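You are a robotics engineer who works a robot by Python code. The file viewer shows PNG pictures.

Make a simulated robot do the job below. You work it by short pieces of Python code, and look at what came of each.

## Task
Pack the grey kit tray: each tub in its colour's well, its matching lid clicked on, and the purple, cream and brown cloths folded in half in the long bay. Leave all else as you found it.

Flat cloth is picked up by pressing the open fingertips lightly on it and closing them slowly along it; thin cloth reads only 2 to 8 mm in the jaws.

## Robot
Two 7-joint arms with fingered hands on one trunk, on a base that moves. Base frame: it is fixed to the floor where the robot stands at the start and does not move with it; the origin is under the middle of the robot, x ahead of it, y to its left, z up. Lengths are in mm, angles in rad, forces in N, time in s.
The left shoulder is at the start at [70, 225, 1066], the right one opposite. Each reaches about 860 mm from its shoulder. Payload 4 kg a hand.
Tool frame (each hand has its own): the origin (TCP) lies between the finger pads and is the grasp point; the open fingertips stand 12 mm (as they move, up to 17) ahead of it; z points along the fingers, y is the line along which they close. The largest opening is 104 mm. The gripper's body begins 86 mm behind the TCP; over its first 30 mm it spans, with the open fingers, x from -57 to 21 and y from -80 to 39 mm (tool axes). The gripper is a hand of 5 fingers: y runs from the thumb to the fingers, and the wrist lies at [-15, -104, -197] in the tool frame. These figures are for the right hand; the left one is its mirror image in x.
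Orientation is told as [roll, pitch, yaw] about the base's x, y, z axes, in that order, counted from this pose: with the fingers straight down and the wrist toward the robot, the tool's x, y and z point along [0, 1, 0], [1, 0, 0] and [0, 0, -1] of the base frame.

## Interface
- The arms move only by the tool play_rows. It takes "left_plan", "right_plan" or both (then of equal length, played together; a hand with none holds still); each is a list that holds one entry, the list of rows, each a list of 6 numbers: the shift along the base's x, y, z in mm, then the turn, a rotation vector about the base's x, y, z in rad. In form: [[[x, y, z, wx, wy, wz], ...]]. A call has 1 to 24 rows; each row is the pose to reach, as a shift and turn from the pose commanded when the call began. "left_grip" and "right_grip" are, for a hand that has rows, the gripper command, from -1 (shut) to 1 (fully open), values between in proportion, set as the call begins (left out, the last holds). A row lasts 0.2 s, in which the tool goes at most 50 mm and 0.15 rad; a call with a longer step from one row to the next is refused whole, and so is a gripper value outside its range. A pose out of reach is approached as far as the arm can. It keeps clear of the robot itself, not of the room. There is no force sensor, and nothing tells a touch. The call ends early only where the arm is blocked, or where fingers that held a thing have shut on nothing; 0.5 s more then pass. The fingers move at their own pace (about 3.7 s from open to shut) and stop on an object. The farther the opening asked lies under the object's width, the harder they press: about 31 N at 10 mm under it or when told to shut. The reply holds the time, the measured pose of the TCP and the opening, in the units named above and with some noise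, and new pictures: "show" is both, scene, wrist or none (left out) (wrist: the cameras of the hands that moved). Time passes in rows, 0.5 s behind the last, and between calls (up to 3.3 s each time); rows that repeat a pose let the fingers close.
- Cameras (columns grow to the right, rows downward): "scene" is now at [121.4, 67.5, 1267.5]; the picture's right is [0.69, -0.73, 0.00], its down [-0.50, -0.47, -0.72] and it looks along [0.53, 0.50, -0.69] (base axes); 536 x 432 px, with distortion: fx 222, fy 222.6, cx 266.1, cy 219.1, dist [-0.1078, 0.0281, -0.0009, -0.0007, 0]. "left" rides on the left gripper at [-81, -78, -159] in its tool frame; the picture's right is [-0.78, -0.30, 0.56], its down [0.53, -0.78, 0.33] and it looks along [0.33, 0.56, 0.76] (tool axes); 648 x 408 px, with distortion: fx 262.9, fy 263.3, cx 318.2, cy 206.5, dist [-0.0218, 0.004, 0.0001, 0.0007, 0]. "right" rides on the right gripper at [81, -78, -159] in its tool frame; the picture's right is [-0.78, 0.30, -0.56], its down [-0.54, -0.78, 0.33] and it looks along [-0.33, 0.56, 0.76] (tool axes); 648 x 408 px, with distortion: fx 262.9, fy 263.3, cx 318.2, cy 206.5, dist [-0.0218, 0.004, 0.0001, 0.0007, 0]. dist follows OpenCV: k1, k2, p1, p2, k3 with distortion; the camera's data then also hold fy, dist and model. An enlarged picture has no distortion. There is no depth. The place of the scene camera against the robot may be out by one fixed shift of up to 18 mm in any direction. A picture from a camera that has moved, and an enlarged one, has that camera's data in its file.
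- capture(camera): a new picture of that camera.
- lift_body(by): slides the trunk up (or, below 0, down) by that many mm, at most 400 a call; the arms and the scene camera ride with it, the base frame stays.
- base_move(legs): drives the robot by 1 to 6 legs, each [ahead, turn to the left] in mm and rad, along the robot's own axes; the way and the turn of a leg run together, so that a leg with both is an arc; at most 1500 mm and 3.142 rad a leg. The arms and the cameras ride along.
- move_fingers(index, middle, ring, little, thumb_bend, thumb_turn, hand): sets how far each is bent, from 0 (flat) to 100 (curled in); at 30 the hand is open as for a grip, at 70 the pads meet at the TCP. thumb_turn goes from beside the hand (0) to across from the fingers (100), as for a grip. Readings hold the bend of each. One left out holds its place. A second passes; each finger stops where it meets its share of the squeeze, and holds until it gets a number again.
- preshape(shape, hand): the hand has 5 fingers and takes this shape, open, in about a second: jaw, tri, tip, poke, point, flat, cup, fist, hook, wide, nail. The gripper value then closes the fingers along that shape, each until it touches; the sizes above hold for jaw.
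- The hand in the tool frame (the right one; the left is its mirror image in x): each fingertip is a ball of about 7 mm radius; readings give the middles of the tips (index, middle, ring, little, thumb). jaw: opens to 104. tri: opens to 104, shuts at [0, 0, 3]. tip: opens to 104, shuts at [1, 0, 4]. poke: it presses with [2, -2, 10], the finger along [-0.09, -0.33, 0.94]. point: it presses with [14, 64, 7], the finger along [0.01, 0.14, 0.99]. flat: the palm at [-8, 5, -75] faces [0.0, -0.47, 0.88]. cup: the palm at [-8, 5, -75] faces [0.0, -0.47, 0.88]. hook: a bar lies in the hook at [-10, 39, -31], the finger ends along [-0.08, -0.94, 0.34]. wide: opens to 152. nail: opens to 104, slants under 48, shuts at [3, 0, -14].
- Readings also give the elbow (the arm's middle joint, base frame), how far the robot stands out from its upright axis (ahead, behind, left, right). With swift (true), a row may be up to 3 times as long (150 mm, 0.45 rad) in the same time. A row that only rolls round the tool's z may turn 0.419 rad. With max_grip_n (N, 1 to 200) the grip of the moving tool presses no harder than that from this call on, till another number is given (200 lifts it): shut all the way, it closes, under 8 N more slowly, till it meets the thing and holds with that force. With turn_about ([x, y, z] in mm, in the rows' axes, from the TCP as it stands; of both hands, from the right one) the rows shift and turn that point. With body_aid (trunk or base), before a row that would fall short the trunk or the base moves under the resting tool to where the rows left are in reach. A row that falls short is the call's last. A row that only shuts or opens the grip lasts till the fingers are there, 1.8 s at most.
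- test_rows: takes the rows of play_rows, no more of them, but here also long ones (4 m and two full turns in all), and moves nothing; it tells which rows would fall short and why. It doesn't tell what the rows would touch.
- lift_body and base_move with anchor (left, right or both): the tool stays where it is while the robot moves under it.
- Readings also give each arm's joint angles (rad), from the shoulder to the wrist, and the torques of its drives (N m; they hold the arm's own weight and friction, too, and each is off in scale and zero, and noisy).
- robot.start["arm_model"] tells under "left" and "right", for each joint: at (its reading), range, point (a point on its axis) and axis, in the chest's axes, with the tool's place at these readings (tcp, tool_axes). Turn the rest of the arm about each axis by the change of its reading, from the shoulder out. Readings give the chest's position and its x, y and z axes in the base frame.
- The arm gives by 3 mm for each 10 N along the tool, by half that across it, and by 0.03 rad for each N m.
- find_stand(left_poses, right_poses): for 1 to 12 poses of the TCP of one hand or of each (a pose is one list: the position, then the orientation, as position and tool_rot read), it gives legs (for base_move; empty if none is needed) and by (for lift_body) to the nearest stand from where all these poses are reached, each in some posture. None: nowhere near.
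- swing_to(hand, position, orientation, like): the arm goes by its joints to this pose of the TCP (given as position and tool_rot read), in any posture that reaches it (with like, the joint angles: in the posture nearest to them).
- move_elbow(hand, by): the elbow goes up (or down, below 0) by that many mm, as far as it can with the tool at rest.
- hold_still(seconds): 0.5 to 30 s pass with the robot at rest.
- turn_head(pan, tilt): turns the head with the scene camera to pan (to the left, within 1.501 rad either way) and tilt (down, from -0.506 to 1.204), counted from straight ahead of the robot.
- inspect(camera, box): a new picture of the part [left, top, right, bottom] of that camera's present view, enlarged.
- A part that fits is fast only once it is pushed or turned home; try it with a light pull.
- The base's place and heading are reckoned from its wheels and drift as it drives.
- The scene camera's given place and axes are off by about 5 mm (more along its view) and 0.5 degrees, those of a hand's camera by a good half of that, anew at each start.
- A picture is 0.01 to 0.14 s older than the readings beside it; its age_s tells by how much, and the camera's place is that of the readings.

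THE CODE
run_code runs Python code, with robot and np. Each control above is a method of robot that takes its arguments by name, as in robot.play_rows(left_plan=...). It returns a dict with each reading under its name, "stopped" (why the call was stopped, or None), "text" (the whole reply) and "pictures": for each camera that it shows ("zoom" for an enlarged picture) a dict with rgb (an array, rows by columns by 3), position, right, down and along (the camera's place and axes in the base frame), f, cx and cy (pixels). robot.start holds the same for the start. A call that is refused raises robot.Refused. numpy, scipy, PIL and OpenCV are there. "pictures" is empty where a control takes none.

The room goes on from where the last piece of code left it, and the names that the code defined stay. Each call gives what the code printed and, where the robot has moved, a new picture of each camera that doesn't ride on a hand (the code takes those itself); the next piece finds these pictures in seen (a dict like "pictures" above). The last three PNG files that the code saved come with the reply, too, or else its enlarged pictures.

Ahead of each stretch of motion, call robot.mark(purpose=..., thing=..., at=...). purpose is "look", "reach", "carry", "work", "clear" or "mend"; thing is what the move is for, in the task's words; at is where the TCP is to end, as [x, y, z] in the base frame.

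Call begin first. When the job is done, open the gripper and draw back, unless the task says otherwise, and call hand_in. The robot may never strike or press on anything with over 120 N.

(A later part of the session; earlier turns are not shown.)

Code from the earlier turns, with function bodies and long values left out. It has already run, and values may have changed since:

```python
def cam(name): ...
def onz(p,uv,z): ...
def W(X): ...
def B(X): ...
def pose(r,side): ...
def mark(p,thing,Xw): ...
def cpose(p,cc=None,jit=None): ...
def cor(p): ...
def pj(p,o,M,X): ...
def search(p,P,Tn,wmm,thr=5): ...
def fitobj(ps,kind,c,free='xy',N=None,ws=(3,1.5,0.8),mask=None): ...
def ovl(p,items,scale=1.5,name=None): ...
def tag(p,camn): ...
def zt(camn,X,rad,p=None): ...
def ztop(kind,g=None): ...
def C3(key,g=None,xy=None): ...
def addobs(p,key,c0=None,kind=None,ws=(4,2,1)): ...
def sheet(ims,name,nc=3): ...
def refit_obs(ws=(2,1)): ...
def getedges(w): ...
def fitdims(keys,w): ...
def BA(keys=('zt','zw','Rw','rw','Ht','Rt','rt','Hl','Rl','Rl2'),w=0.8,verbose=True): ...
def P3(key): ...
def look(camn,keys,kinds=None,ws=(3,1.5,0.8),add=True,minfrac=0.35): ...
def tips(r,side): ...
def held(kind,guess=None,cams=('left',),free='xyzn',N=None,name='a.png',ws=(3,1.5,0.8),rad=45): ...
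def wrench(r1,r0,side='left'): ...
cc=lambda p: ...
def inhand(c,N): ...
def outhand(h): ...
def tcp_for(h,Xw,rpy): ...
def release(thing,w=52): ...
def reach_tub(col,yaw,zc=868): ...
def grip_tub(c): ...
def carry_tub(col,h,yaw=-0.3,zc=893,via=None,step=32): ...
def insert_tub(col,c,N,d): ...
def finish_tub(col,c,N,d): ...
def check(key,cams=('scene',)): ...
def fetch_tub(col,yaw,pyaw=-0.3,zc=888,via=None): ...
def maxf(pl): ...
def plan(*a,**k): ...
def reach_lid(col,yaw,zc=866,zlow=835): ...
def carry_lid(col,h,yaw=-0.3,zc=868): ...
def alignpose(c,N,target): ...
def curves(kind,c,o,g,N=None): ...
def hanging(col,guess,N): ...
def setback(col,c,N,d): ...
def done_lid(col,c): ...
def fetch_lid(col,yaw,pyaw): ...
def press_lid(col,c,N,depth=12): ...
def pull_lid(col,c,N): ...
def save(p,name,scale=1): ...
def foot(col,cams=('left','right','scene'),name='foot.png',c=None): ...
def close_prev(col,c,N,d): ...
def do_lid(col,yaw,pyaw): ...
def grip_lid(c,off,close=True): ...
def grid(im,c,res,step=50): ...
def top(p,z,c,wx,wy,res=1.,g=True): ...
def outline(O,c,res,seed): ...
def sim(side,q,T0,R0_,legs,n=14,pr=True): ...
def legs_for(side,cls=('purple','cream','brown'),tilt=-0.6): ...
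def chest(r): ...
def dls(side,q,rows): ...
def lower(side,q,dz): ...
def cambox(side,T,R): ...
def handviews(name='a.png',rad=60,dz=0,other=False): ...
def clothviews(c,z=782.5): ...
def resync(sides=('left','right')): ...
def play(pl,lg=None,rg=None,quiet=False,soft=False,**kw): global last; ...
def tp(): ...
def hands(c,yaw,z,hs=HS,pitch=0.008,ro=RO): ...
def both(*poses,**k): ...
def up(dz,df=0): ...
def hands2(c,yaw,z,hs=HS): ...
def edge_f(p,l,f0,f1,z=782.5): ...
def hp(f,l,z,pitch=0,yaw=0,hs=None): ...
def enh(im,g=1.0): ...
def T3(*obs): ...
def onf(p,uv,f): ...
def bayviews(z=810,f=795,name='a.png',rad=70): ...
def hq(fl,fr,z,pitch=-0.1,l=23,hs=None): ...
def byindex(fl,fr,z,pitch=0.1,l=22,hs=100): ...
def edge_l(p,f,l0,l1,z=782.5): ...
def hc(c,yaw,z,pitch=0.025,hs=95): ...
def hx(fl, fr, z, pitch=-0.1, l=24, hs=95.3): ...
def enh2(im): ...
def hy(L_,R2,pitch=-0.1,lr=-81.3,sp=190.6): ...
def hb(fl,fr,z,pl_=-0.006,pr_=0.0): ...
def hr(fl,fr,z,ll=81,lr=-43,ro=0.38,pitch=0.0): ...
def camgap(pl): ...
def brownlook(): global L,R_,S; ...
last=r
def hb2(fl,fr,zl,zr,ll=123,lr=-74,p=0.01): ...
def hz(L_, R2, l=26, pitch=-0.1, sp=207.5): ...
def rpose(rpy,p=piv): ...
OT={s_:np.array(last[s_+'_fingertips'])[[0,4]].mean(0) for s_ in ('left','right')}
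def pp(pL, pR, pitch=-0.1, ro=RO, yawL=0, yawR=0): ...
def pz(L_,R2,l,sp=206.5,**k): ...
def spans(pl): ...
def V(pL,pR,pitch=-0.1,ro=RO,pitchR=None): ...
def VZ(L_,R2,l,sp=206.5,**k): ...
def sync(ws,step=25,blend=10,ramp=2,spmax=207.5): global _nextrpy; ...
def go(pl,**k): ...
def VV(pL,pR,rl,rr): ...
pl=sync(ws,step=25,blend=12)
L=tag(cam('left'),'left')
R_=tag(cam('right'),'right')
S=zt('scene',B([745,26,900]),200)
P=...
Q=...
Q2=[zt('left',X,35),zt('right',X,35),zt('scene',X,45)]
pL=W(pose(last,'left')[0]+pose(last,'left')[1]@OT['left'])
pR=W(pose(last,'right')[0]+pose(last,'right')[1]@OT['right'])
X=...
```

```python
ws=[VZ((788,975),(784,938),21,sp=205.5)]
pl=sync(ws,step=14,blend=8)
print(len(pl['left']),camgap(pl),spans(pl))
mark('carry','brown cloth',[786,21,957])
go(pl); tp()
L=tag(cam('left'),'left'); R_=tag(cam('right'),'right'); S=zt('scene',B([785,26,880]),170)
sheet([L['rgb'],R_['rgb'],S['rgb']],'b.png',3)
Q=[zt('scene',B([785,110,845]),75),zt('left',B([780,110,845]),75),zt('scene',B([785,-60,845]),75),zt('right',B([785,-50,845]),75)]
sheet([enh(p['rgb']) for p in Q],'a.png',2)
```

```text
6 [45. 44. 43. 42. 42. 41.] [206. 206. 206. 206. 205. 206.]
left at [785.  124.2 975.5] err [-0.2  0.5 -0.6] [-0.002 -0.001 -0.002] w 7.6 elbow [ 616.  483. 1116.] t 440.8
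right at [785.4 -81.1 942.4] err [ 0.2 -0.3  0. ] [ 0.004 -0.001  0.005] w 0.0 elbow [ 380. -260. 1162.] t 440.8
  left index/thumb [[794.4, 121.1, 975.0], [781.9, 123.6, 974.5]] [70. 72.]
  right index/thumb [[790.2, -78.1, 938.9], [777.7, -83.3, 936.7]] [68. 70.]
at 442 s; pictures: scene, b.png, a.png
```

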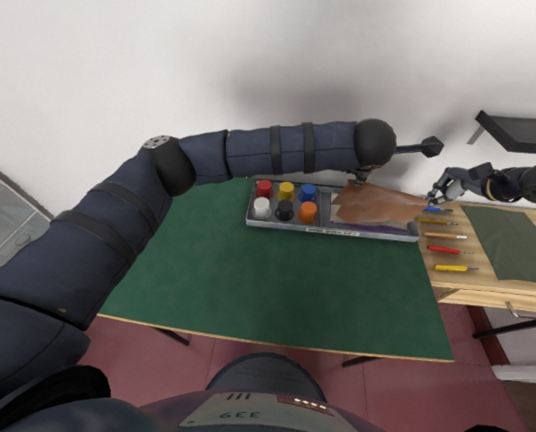

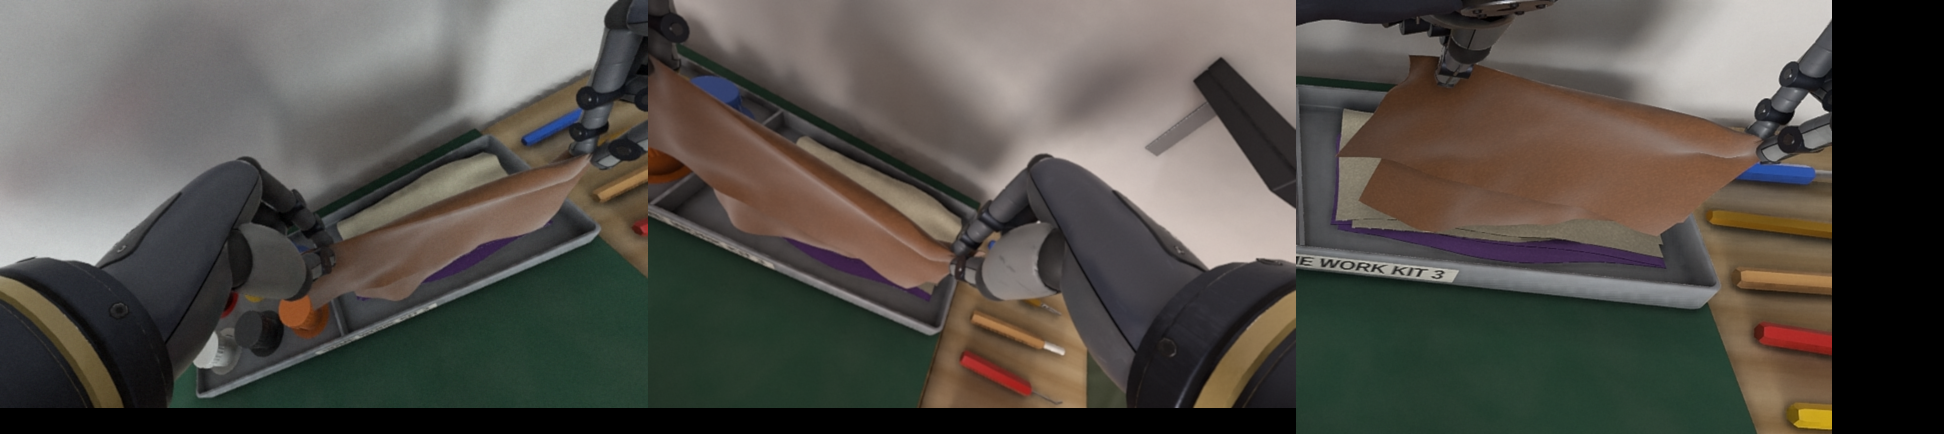

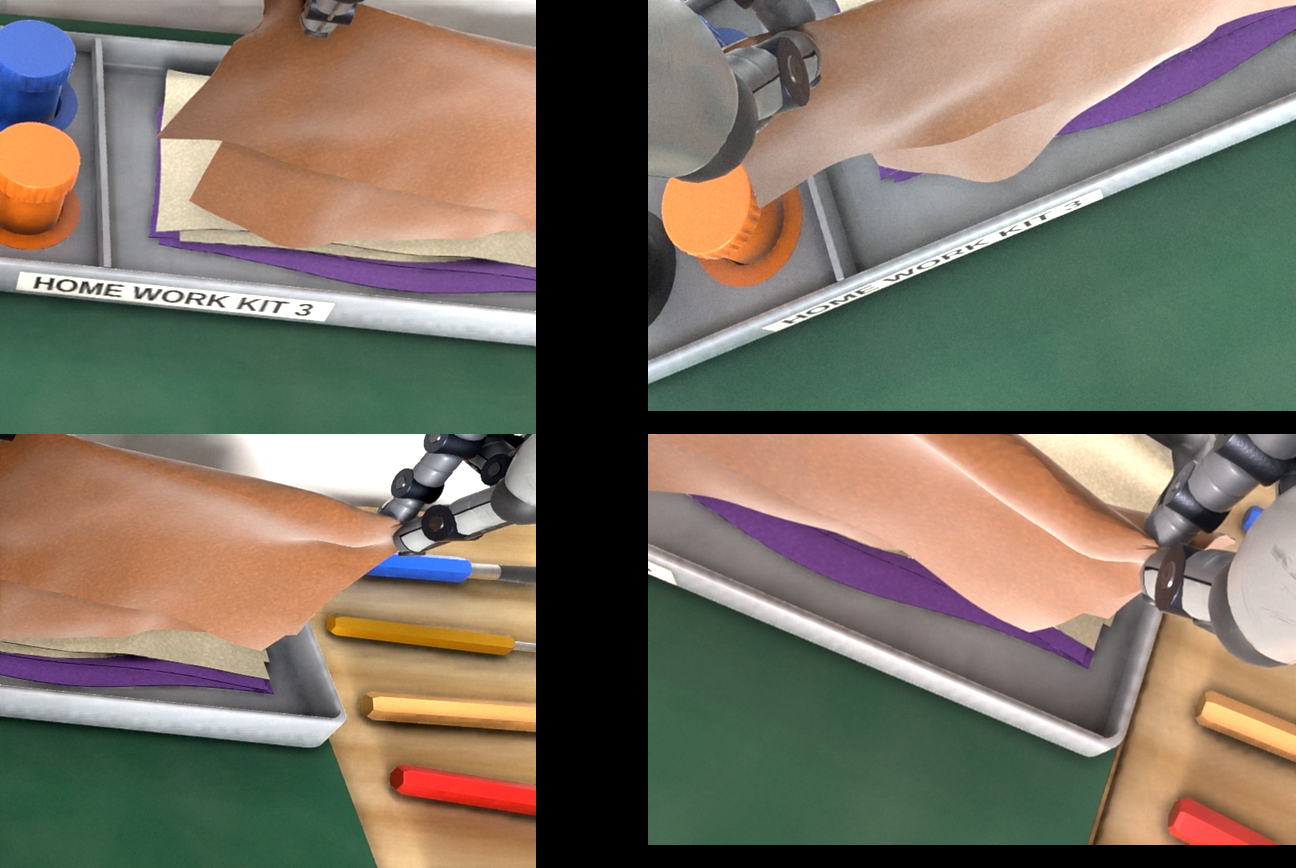

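```python
def pinches():
    return [W(pose(last,s)[0]+pose(last,s)[1]@OT[s]) for s in ('left','right')]
pL,pR=pinches()
for nm,o,p in (('L near',((Q[0],(158,137)),(Q[1],(760-648,207))),pL),('L far',((Q[0],(190,200)),(Q[1],(879-648,166))),pL),
               ('wave',((Q[0],(300,248)),(Q[1],(1005-648,181))),pL),
             ('R near',((Q[2],(260,650-434)),(Q[3],(1028-648,632-434))),pR),('R far',((Q[2],(297,633-434)),(Q[3],(1111-648,617-434))),pR)):
    X,res=T3(*o); print(nm,X,res,(X-p).round(1),np.linalg.norm(X-p).round(1))
for uv in [(240,226),(300,248),(380,238),(450,238),(520,231)]: print(uv,W(onz(cor(Q[0]),uv,831)).round())
for uv in [(20,640),(80,636),(140,630),(195,630)]: print(uv,W(onz(cor(Q[2]),(uv[0],uv[1]-434),833)).round())
```

```text
L near [779.8 171.8 895. ] [0.0, 0.0] [ -8.   49.3 -79.4] 93.8
L far [799.3 139.4 829.8] [0.1, 0.1] [  11.5   16.9 -144.6] 146.0
wave [770.4  91.3 837.4] [2.0, 2.0] [ -17.4  -31.2 -137. ] 141.6
R near [783.9 -64.7 839.6] [0.2, 0.2] [ -0.3  15.6 -98.4] 99.7
R far [806.9 -95.1 830.1] [0.1, 0.1] [  22.7  -14.8 -107.9] 111.3
(240, 226) [784. 116. 831.]
(300, 248) [774.  87. 831.]
(380, 238) [786.  47. 831.]
(450, 238) [790.  12. 831.]
(520, 231) [799. -25. 831.]
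(20, 640) [780.  59. 833.]
(80, 636) [787.  26. 833.]
(140, 630) [795.  -7. 833.]
(195, 630) [799. -38. 833.]
at 442 s; pictures: none, as the robot has not moved
```

```python
ws=[VZ((787,943),(777,906),22,sp=205.5),VZ((812,927),(802,894),22,sp=205.5),VZ((836,904),(820,891),21,sp=205.5)]
pl=sync(ws,step=14,blend=6)
print(len(pl['left']),camgap(pl),spans(pl))
mark('work','brown cloth',[828,21,898])
go(pl); tp()
L=tag(cam('left'),'left'); R_=tag(cam('right'),'right'); S=zt('scene',B([800,26,830]),170)
sheet([L['rgb'],R_['rgb'],S['rgb']],'b.png',3)
Q=bayviews(z=805,f=800)
```

```text
9 [41. 41. 41. 41. 42. 42. 43. 44. 44.] [205. 205. 205. 205. 205. 205. 205. 205. 205.]
left at [833.3 125.3 905.3] err [0.1 0.4 0.2] [-0.002  0.001 -0.002] w 7.6 elbow [ 610.  474. 1085.] t 443.6
right at [821.4 -82.2 895.2] err [ 0.2 -0.1 -0.2] [ 0.006 -0.001  0.005] w 0.0 elbow [ 419. -246. 1156.] t 443.6
  left index/thumb [[842.7, 122.2, 904.8], [830.2, 124.7, 904.3]] [70. 72.]
  right index/thumb [[826.3, -79.1, 891.7], [813.8, -84.3, 889.5]] [68. 70.]
at 444 s; pictures: scene, b.png, a.png
```

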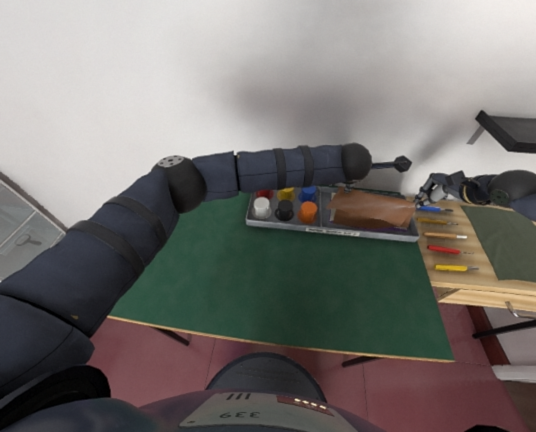

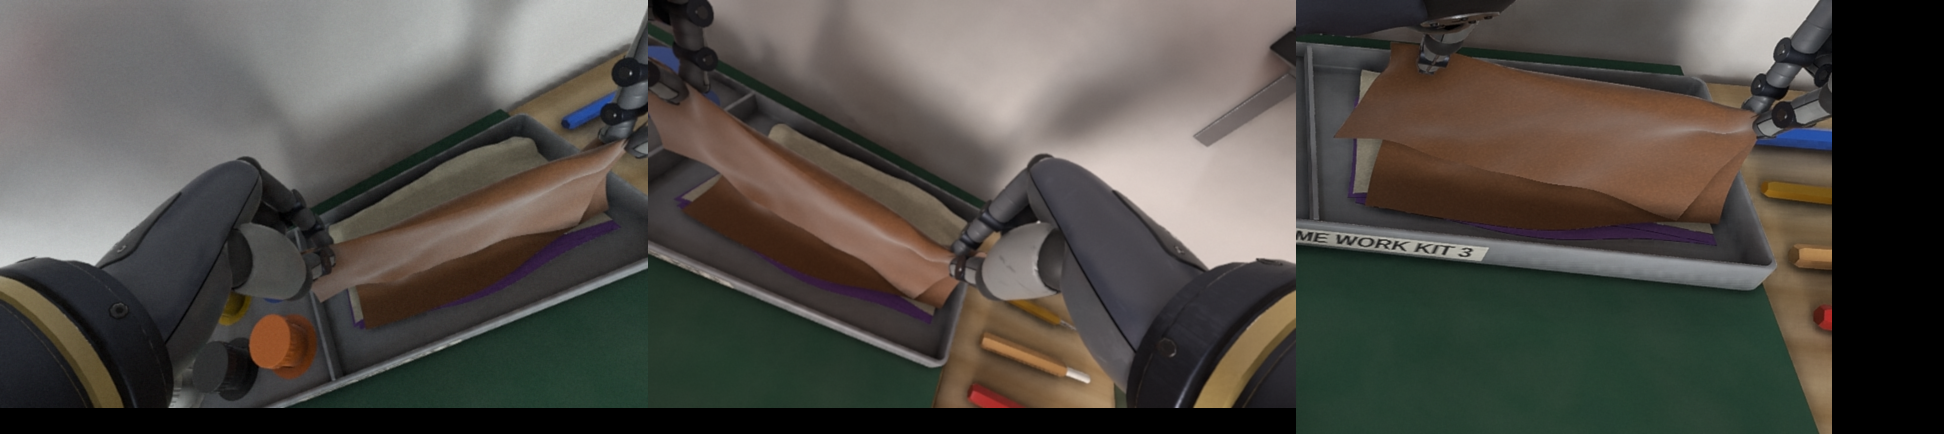

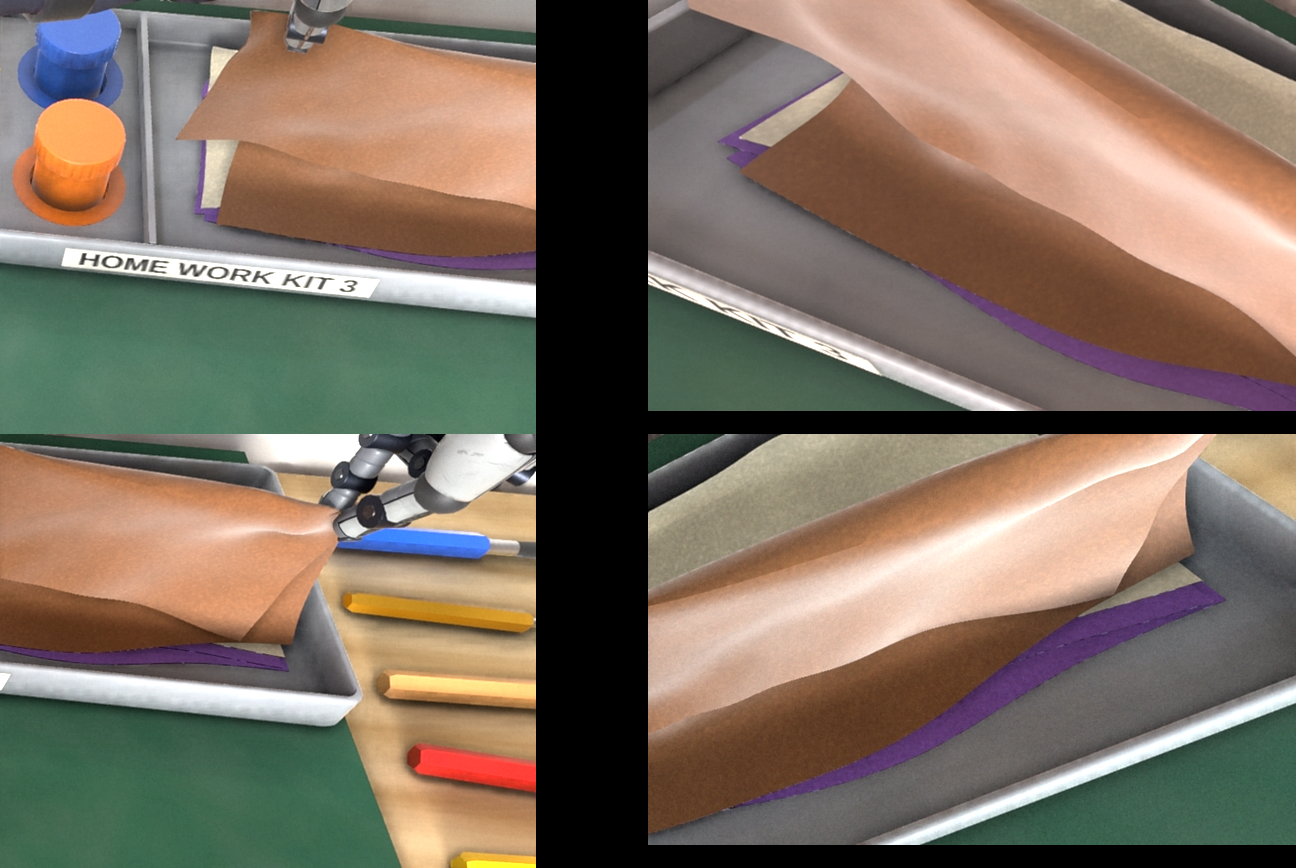

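```python
pL,pR=pinches()
for nm,o,p in (('L near',((Q[0],(176,138)),(Q[1],(688-648,7))),pL),('L far',((Q[0],(217,224)),(Q[1],(741-648,171))),pL),
             ('R near',((Q[2],(241,642-434)),(Q[3],(1116-648,594-434))),pR),('R far',((Q[2],(292,644-434)),(Q[3],(1194-648,553-434))),pR)):
    X,res=T3(*o); print(nm,X,res,(X-p).round(1),np.linalg.norm(X-p).round(1))
sheet([top(p,790,(830,25),220,340,0.6) for p in (L,R_)],'b.png',2)
```

```text
L near [830.6 166.3 820.1] [0.3, 0.3] [ -5.5  42.7 -84.1] 94.4
L far [801.9 138.2 786.1] [0.1, 0.1] [ -34.2   14.6 -118.1] 123.8
R near [813.2 -79.  789.3] [0.2, 0.2] [  -7.     2.3 -101.5] 101.8
R far [ 815.9 -107.9  788.8] [0.0, 0.0] [  -4.3  -26.6 -102. ] 105.5
at 444 s; pictures: b.png
```

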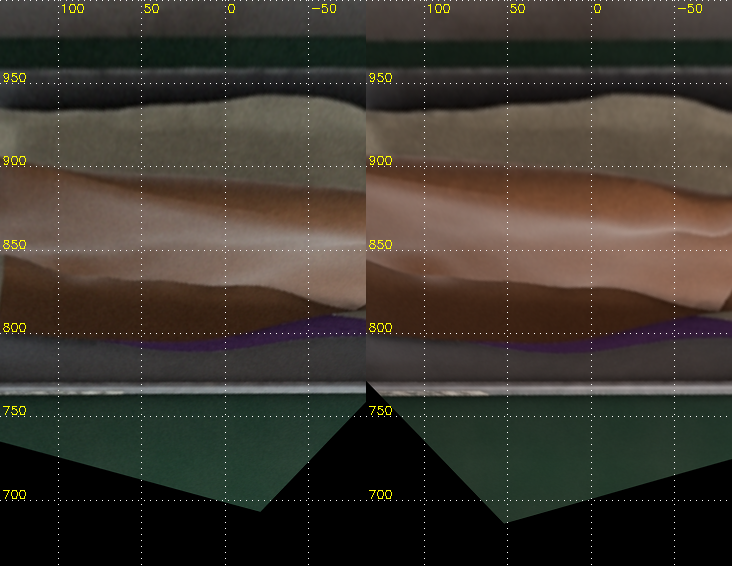

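```python
ws=[VZ((822,902),(817,895),17,sp=205.5),VZ((806,893),(813,895),11,sp=205.5),VZ((801,884),(813,894.5),8,sp=205.5)]
pl=sync(ws,step=10,blend=5)
print(len(pl['left']),camgap(pl),spans(pl))
mark('work','brown cloth',[807,8,889])
go(pl); tp()
L=tag(cam('left'),'left'); R_=tag(cam('right'),'right'); S=zt('scene',B([800,26,830]),170)
sheet([L['rgb'],R_['rgb'],S['rgb']],'b.png',3)
Q=bayviews(z=805,f=800)
```

```text
7 [44. 44. 45. 45. 45. 44. 44.] [205. 205. 205. 205. 205. 205. 206.]
left at [798.2 112.  884.7] err [-0.1 -0.1 -0.4] [-0.002 -0.003 -0.002] w 7.6 elbow [ 607.  470. 1073.] t 446.0
right at [814.3 -95.6 898.8] err [ 0.1 -0.3 -0.1] [ 0.004 -0.001  0.003] w 0.0 elbow [ 407. -251. 1155.] t 446.0
  left index/thumb [[807.6, 108.9, 884.2], [795.1, 111.4, 883.7]] [70. 72.]
  right index/thumb [[819.2, -92.5, 895.3], [806.6, -97.7, 893.1]] [68. 70.]
at 446 s; pictures: scene, b.png, a.png
```

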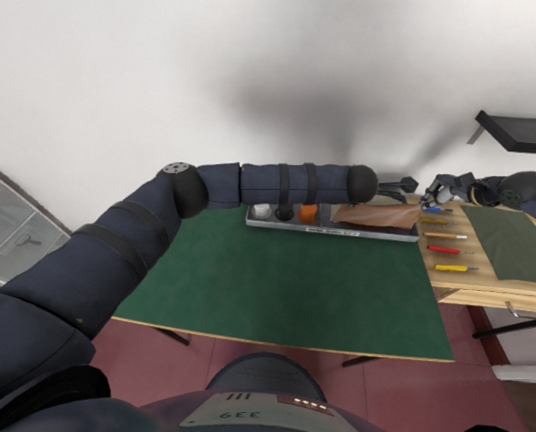

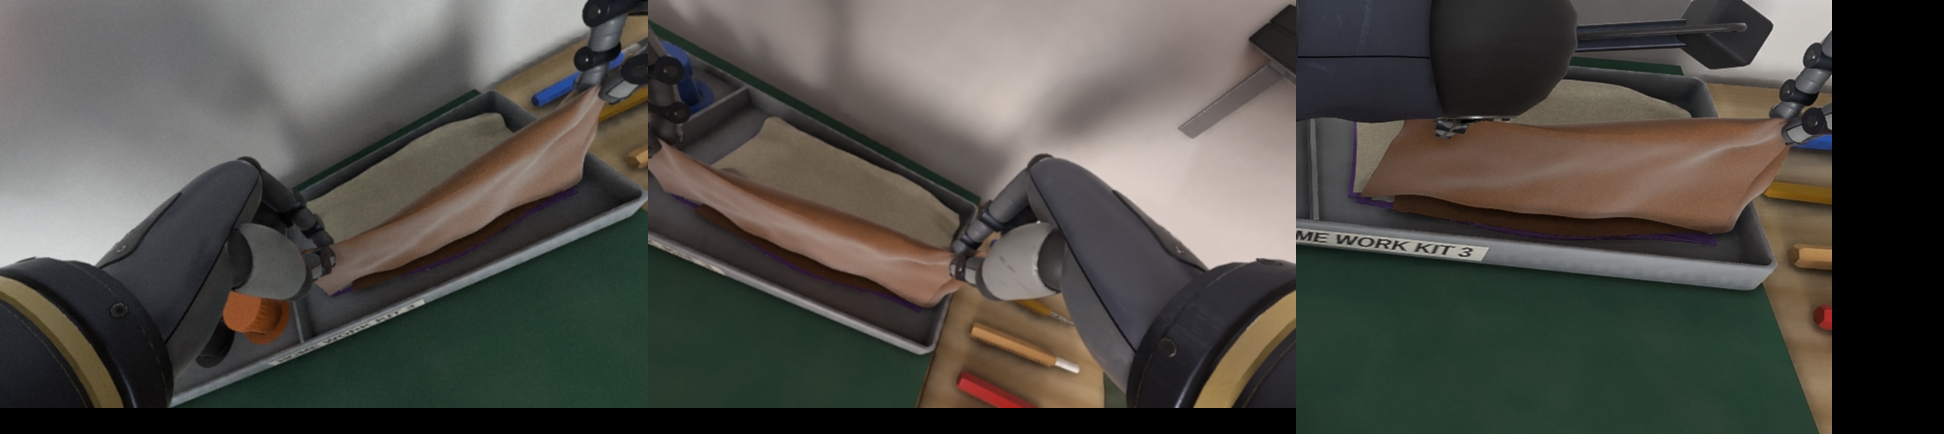

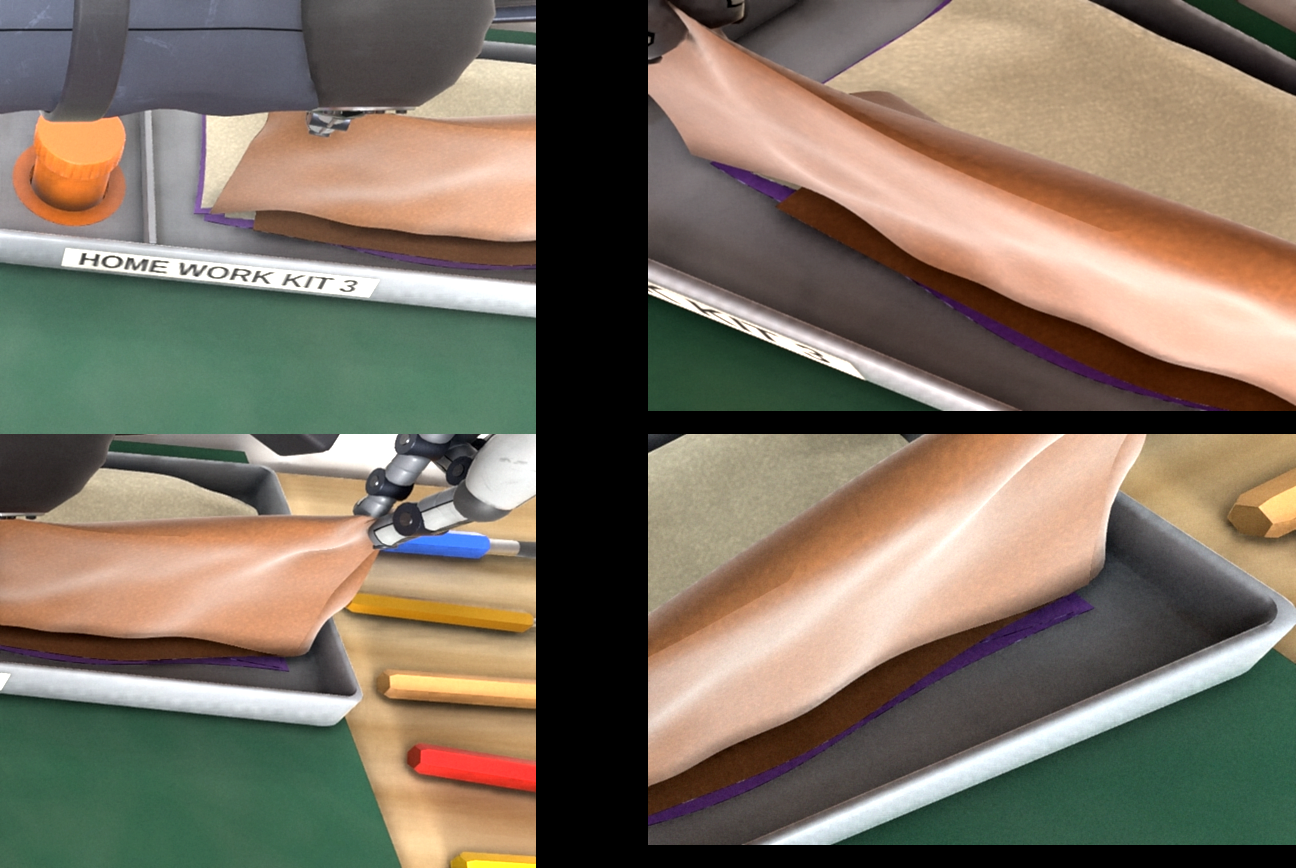

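```python
pL,pR=pinches()
for nm,o,p in (('L near',((Q[0],(213,208)),(Q[1],(691-648,153))),pL),('L far',((Q[0],(254,230)),(Q[1],(779-648,207))),pL),
             ('R near',((Q[2],(308,653-434)),(Q[3],(1103-648,572-434))),pR)):
    X,res=T3(*o); print(nm,X,res,(X-p).round(1),np.linalg.norm(X-p).round(1))
X=B([812,-105,815])
Q2=[zt('left',X,45),zt('right',X,45),zt('scene',X,55)]
sheet([enh(p['rgb']) for p in Q2],'c.png',3)
sheet([top(p,790,(830,25),220,340,0.6) for p in (L,R_)],'b.png',2)
```

```text
L near [801.6 142.8 797.9] [1.1, 1.1] [  0.7  32.5 -85.7] 91.6
L far [799.3 118.8 787.2] [0.1, 0.1] [ -1.6   8.5 -96.4] 96.8
R near [ 804.9 -109.4  795. ] [0.8, 0.8] [ -8.2 -14.6 -99.4] 100.8
at 446 s; pictures: c.png, b.png
```

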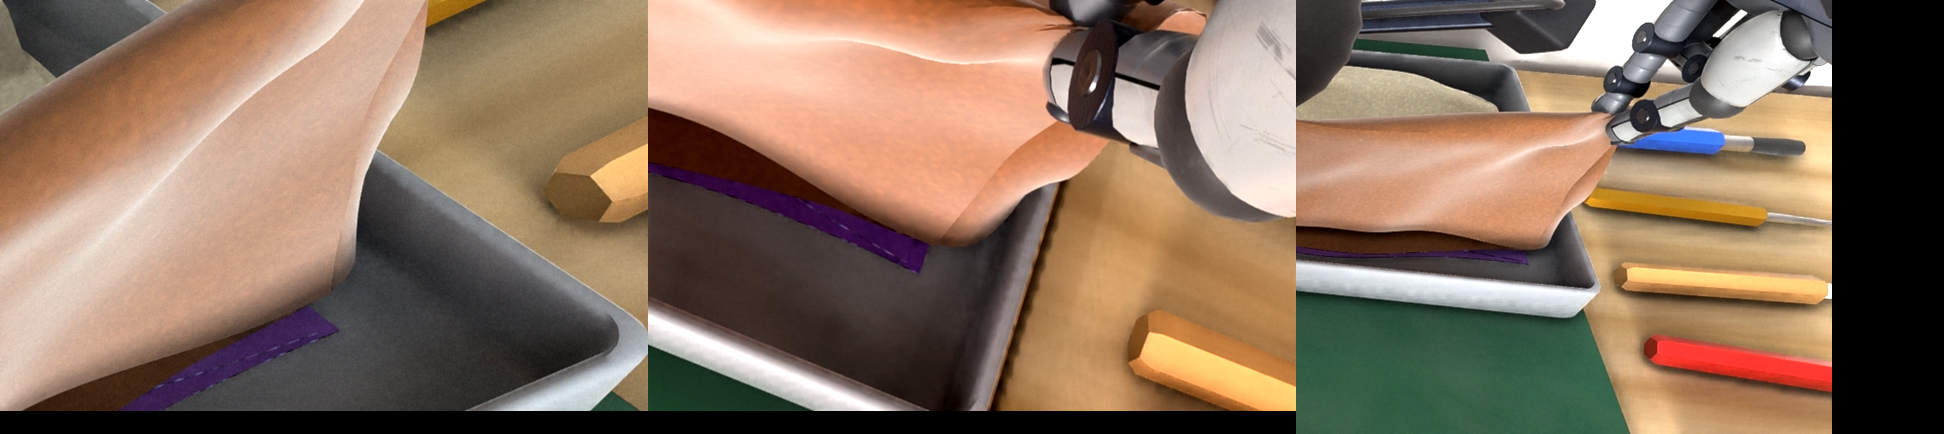

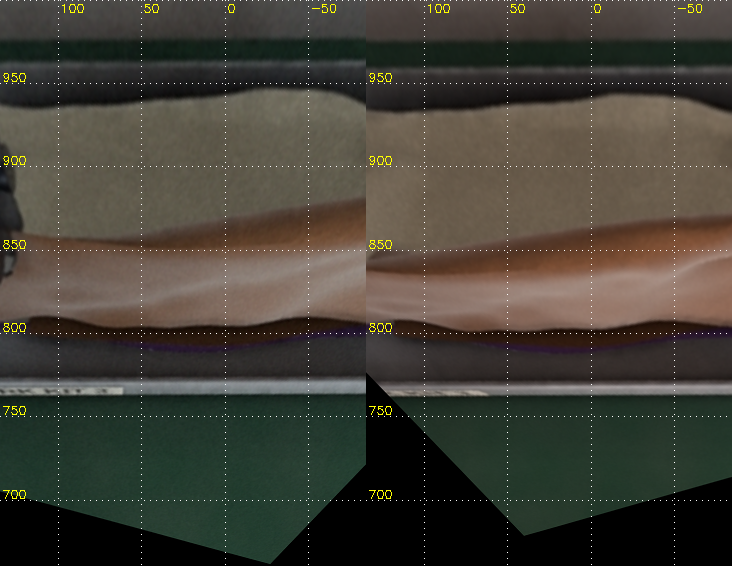

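```python
ws=[VZ((797,925),(800,906),20,sp=205.5),VZ((789,952),(780,916),33,sp=205.5),VZ((787,943),(775,906),35,sp=205.5),VZ((812,927),(790,893.5),35,sp=205.5),VZ((834,904),(808,890),34,sp=205.5)]
pl=sync(ws,step=14,blend=5)
print(len(pl['left']),camgap(pl),spans(pl))
mark('mend','brown cloth',[821,34,897])
go(pl); tp()
L=tag(cam('left'),'left'); R_=tag(cam('right'),'right'); S=zt('scene',B([800,26,830]),170)
sheet([L['rgb'],R_['rgb'],S['rgb']],'b.png',3)
Q=bayviews(z=805,f=800)
```

```text
13 [44. 44. 44. 44. 43. 42. 41. 41. 41. 41. 42. 42. 43.] [205. 205. 205. 205. 205. 205. 205. 205. 205. 205. 205. 205. 206.]
left at [831.1 137.3 905.4] err [-0.2  0.   0.3] [-0.002 -0.001 -0.002] w 7.6 elbow [ 611.  487. 1084.] t 449.2
right at [809.6 -69.  894. ] err [ 0.4 -0.5 -0.4] [ 0.004 -0.001  0.005] w 0.0 elbow [ 415. -248. 1159.] t 449.2
  left index/thumb [[840.5, 134.3, 904.9], [828.0, 136.8, 904.4]] [70. 72.]
  right index/thumb [[814.5, -65.9, 890.5], [802.0, -71.2, 888.3]] [68. 70.]
at 450 s; pictures: scene, b.png, a.png
```

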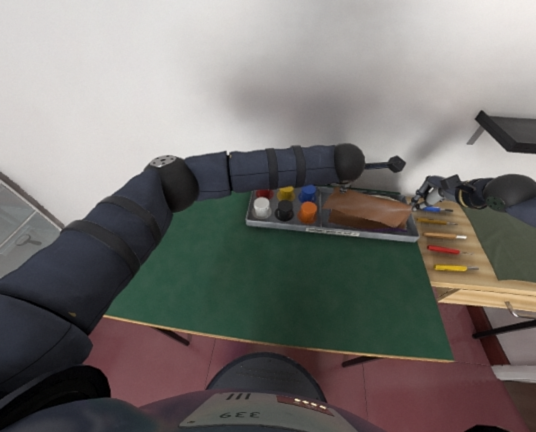

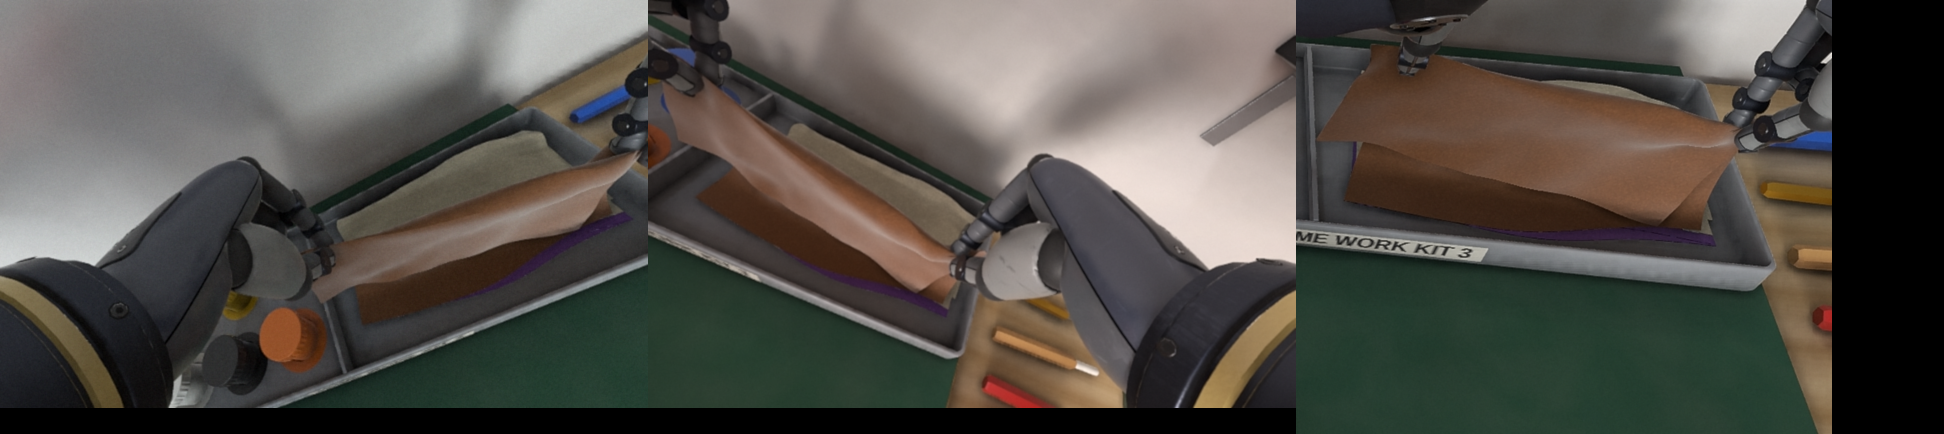

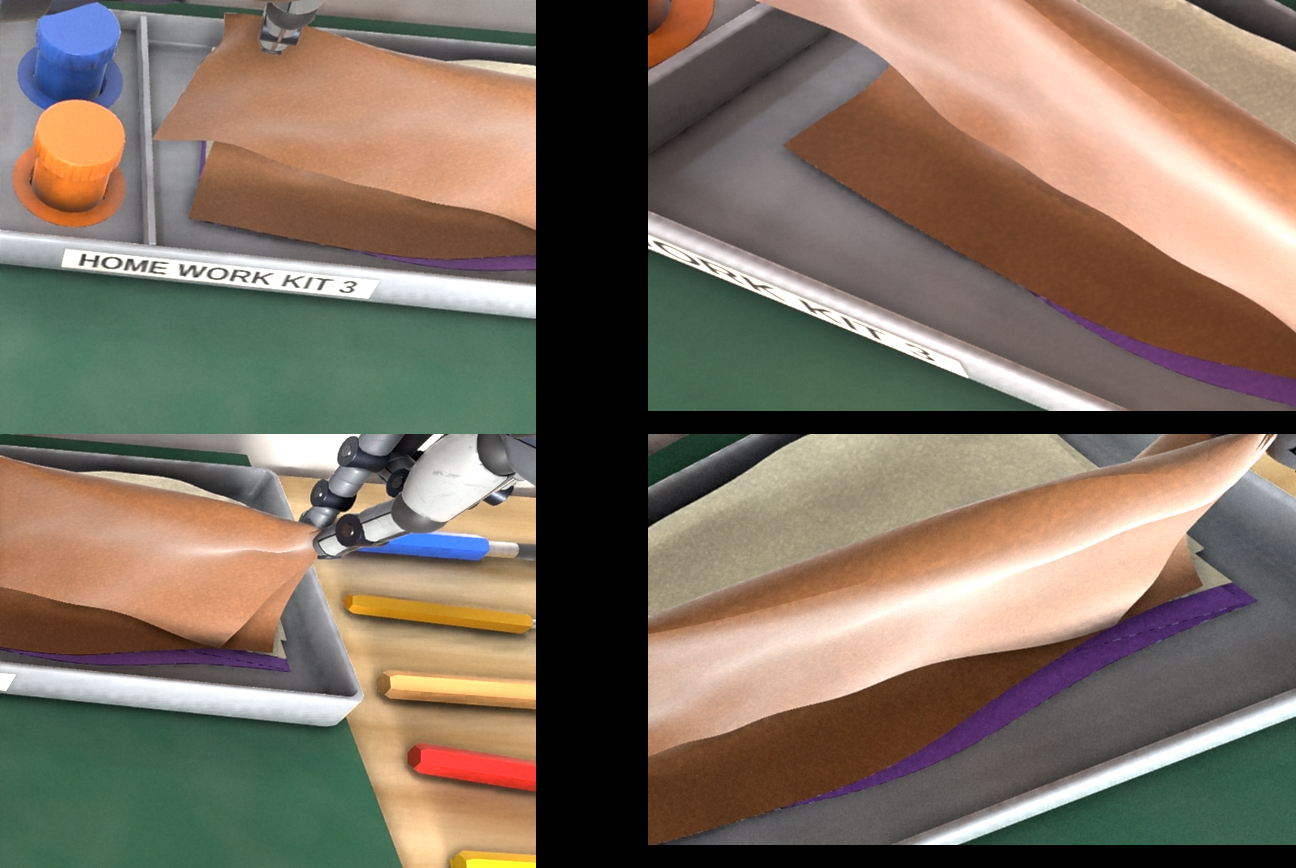

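```python
pL,pR=pinches()
for nm,o,p in (('L near',((Q[0],(153,138)),(Q[1],(761-648,1))),pL),('L far',((Q[0],(188,219)),(Q[1],(784-648,146))),pL),
             ('R near',((Q[2],(223,645-434)),(Q[3],(1118-648,624-434))),pR),('R far',((Q[2],(271,652-434)),(Q[3],(1202-648,584-434))),pR)):
    X,res=T3(*o); print(nm,X,res,(X-p).round(1),np.linalg.norm(X-p).round(1))
```

```text
L near [835.1 176.9 812.9] [1.1, 1.1] [  1.3  41.2 -91.4] 100.2
L far [805.  153.4 785. ] [0.2, 0.2] [ -28.8   17.7 -119.3] 124.0
R near [807.2 -64.1 792.8] [0.1, 0.1] [ -1.2   4.1 -96.8] 96.9
R far [809.9 -94.9 787.9] [0.9, 0.9] [   1.5  -26.7 -101.7] 105.2
at 450 s; pictures: none, as the robot has not moved
```

```python
ws=[VZ((818,902),(806,894),33,sp=205.5),VZ((798,893),(802,894.5),32,sp=205.5),VZ((791,884),(801,894),32,sp=205.5)]
pl=sync(ws,step=10,blend=5)
print(len(pl['left']),camgap(pl),spans(pl))
mark('work','brown cloth',[796,32,889])
go(pl); tp()
L=tag(cam('left'),'left'); R_=tag(cam('right'),'right'); S=zt('scene',B([800,26,830]),170)
sheet([L['rgb'],R_['rgb'],S['rgb']],'b.png',3)
Q=bayviews(z=805,f=800)
```

```text
7 [43. 44. 44. 45. 45. 44. 44.] [205. 205. 205. 205. 205. 205. 206.]
left at [788.5 136.  884.6] err [ 0.3 -0.2 -0.5] [-0.002 -0.001  0.   ] w 7.6 elbow [ 609.  496. 1071.] t 451.4
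right at [802.7 -71.5 898.2] err [ 0.5 -0.2 -0.2] [ 0.004 -0.001  0.005] w 0.0 elbow [ 407. -251. 1159.] t 451.4
  left index/thumb [[797.9, 133.0, 884.1], [785.4, 135.5, 883.6]] [70. 72.]
  right index/thumb [[807.6, -68.5, 894.7], [795.1, -73.7, 892.5]] [68. 70.]
at 452 s; pictures: scene, b.png, a.png
```

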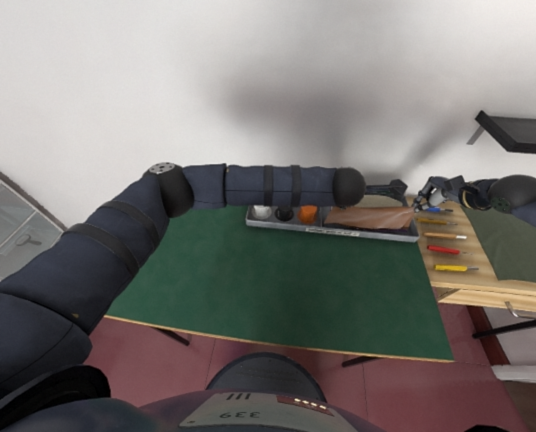

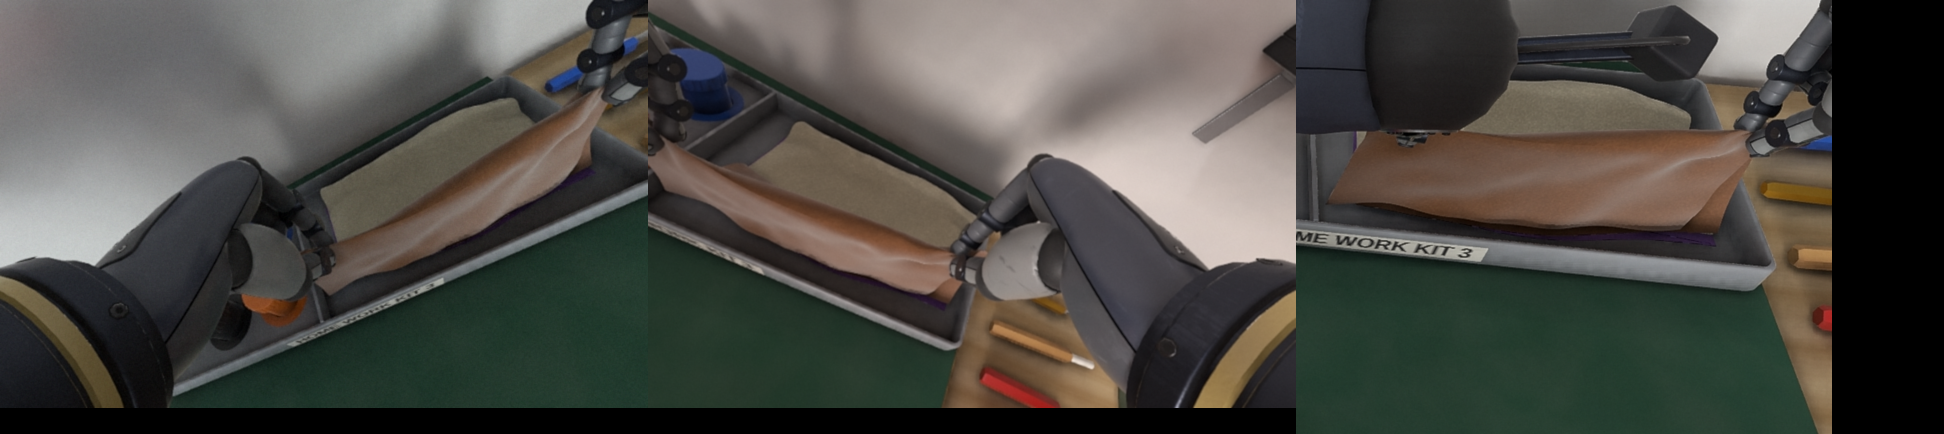

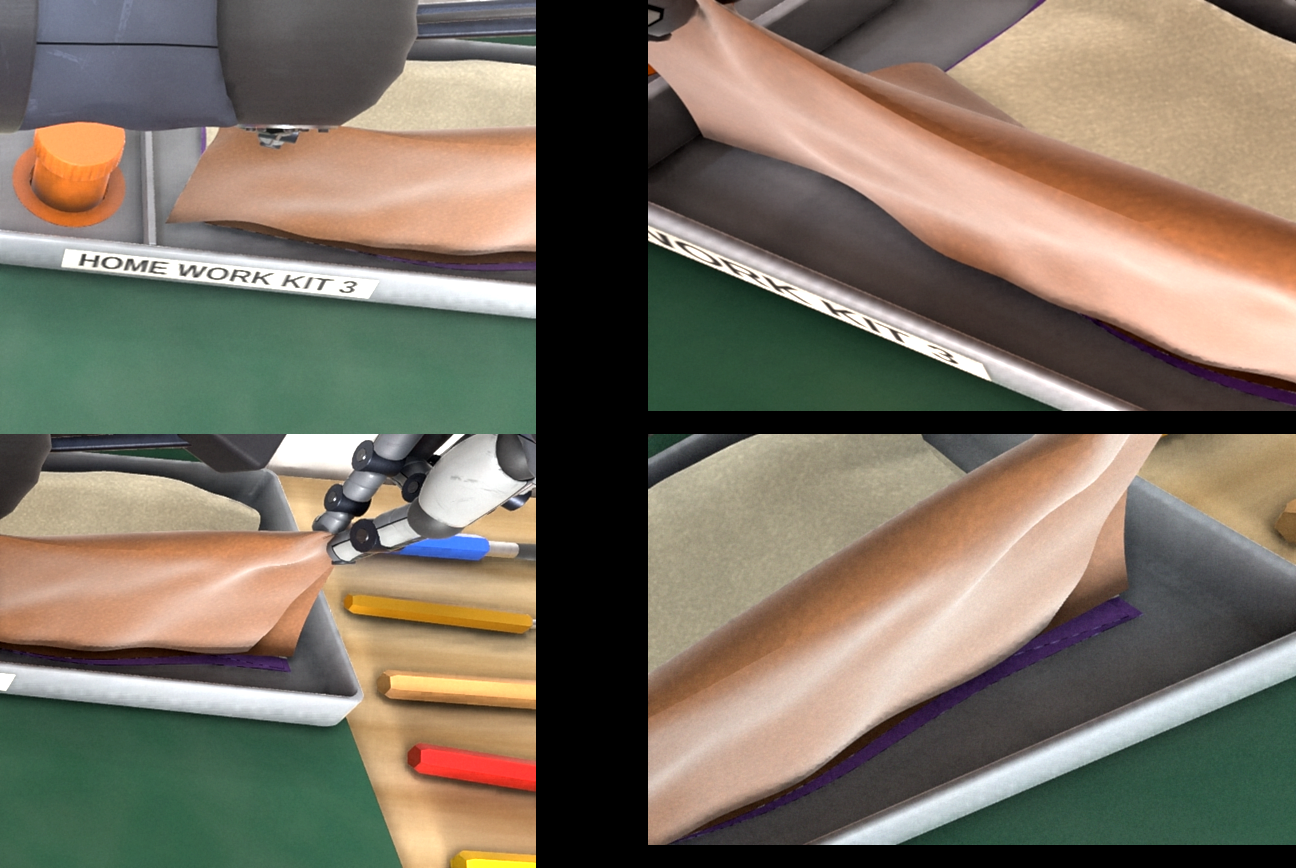

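```python
pL,pR=pinches()
for nm,o,p in (('L near',((Q[0],(166,221)),(Q[1],(704-648,137))),pL),
             ('R near',((Q[2],(250,651-434)),(Q[3],(1045-648,627-434))),pR),('R far',((Q[2],(293,657-434)),(Q[3],(1128-648,592-434))),pR)):
    X,res=T3(*o); print(nm,X,res,(X-p).round(1),np.linalg.norm(X-p).round(1))
print('L far',W(onz(cor(Q[0]),(209,222),787)).round(1))
X=B([802,-80,797])
Q2=[zt('left',X,32),zt('right',X,32),zt('scene',X,45)]
sheet([enh(p['rgb']) for p in Q2],'c.png',3)
```

```text
L near [793.  167.7 795.2] [0.5, 0.5] [  1.7  33.4 -88.3] 94.4
R near [806.4 -79.5 790.6] [0.4, 0.4] [   4.9   -8.8 -103.2] 103.7
R far [ 805.8 -104.   790.1] [0.1, 0.1] [   4.3  -33.3 -103.7] 109.0
L far [802.5 142.5 787. ]
at 452 s; pictures: c.png
```

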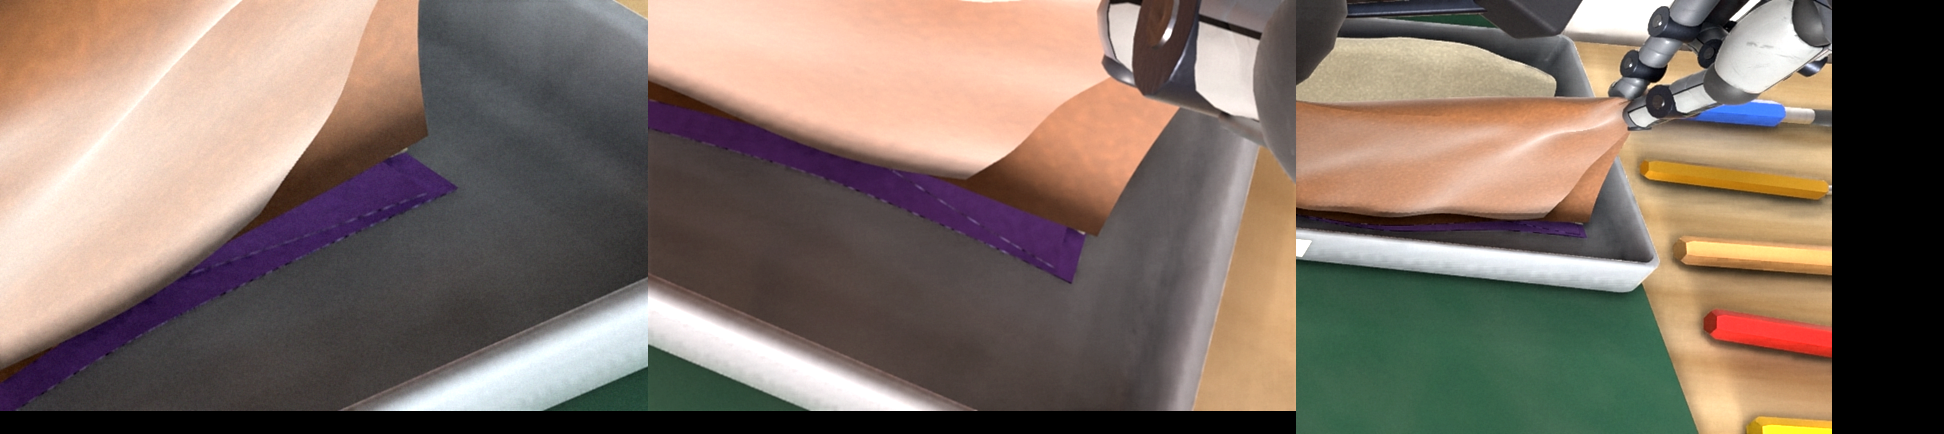

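```python
ws=[VZ((803,876),(818,892.5),31,sp=205.5),VZ((828,868),(842,884),29,sp=205.5),VZ((853,855),(867,869),25,sp=205.5),VZ((872,839),(886,850),20,sp=205.5)]
pl=sync(ws,step=14,blend=6)
print(len(pl['left']),camgap(pl),spans(pl),maxf(pl))
mark('work','brown cloth',[879,20,845])
go(pl); tp()
L=tag(cam('left'),'left'); R_=tag(cam('right'),'right'); S=zt('scene',B([830,26,820]),170)
sheet([L['rgb'],R_['rgb'],S['rgb']],'b.png',3)
Q=bayviews(z=805,f=825,rad=80)
```

```text
10 [44. 44. 44. 44. 44. 44. 44. 44. 44. 44.] [205. 205. 205. 205. 205. 205. 205. 205. 205. 206.] 931.0411802381888
left at [869.1 124.3 840.2] err [-0.2  0.3  0.1] [-0.002 -0.001 -0.002] w 7.6 elbow [ 599.  450. 1055.] t 454.2
right at [887.9 -83.1 854.3] err [ 0.7  0.1 -0.1] [ 0.004 -0.001  0.005] w 0.0 elbow [ 483. -211. 1141.] t 454.2
  left index/thumb [[878.5, 121.2, 839.7], [866.0, 123.7, 839.2]] [70. 72.]
  right index/thumb [[892.8, -80.0, 850.8], [880.3, -85.3, 848.6]] [68. 70.]
at 455 s; pictures: scene, b.png, a.png
```

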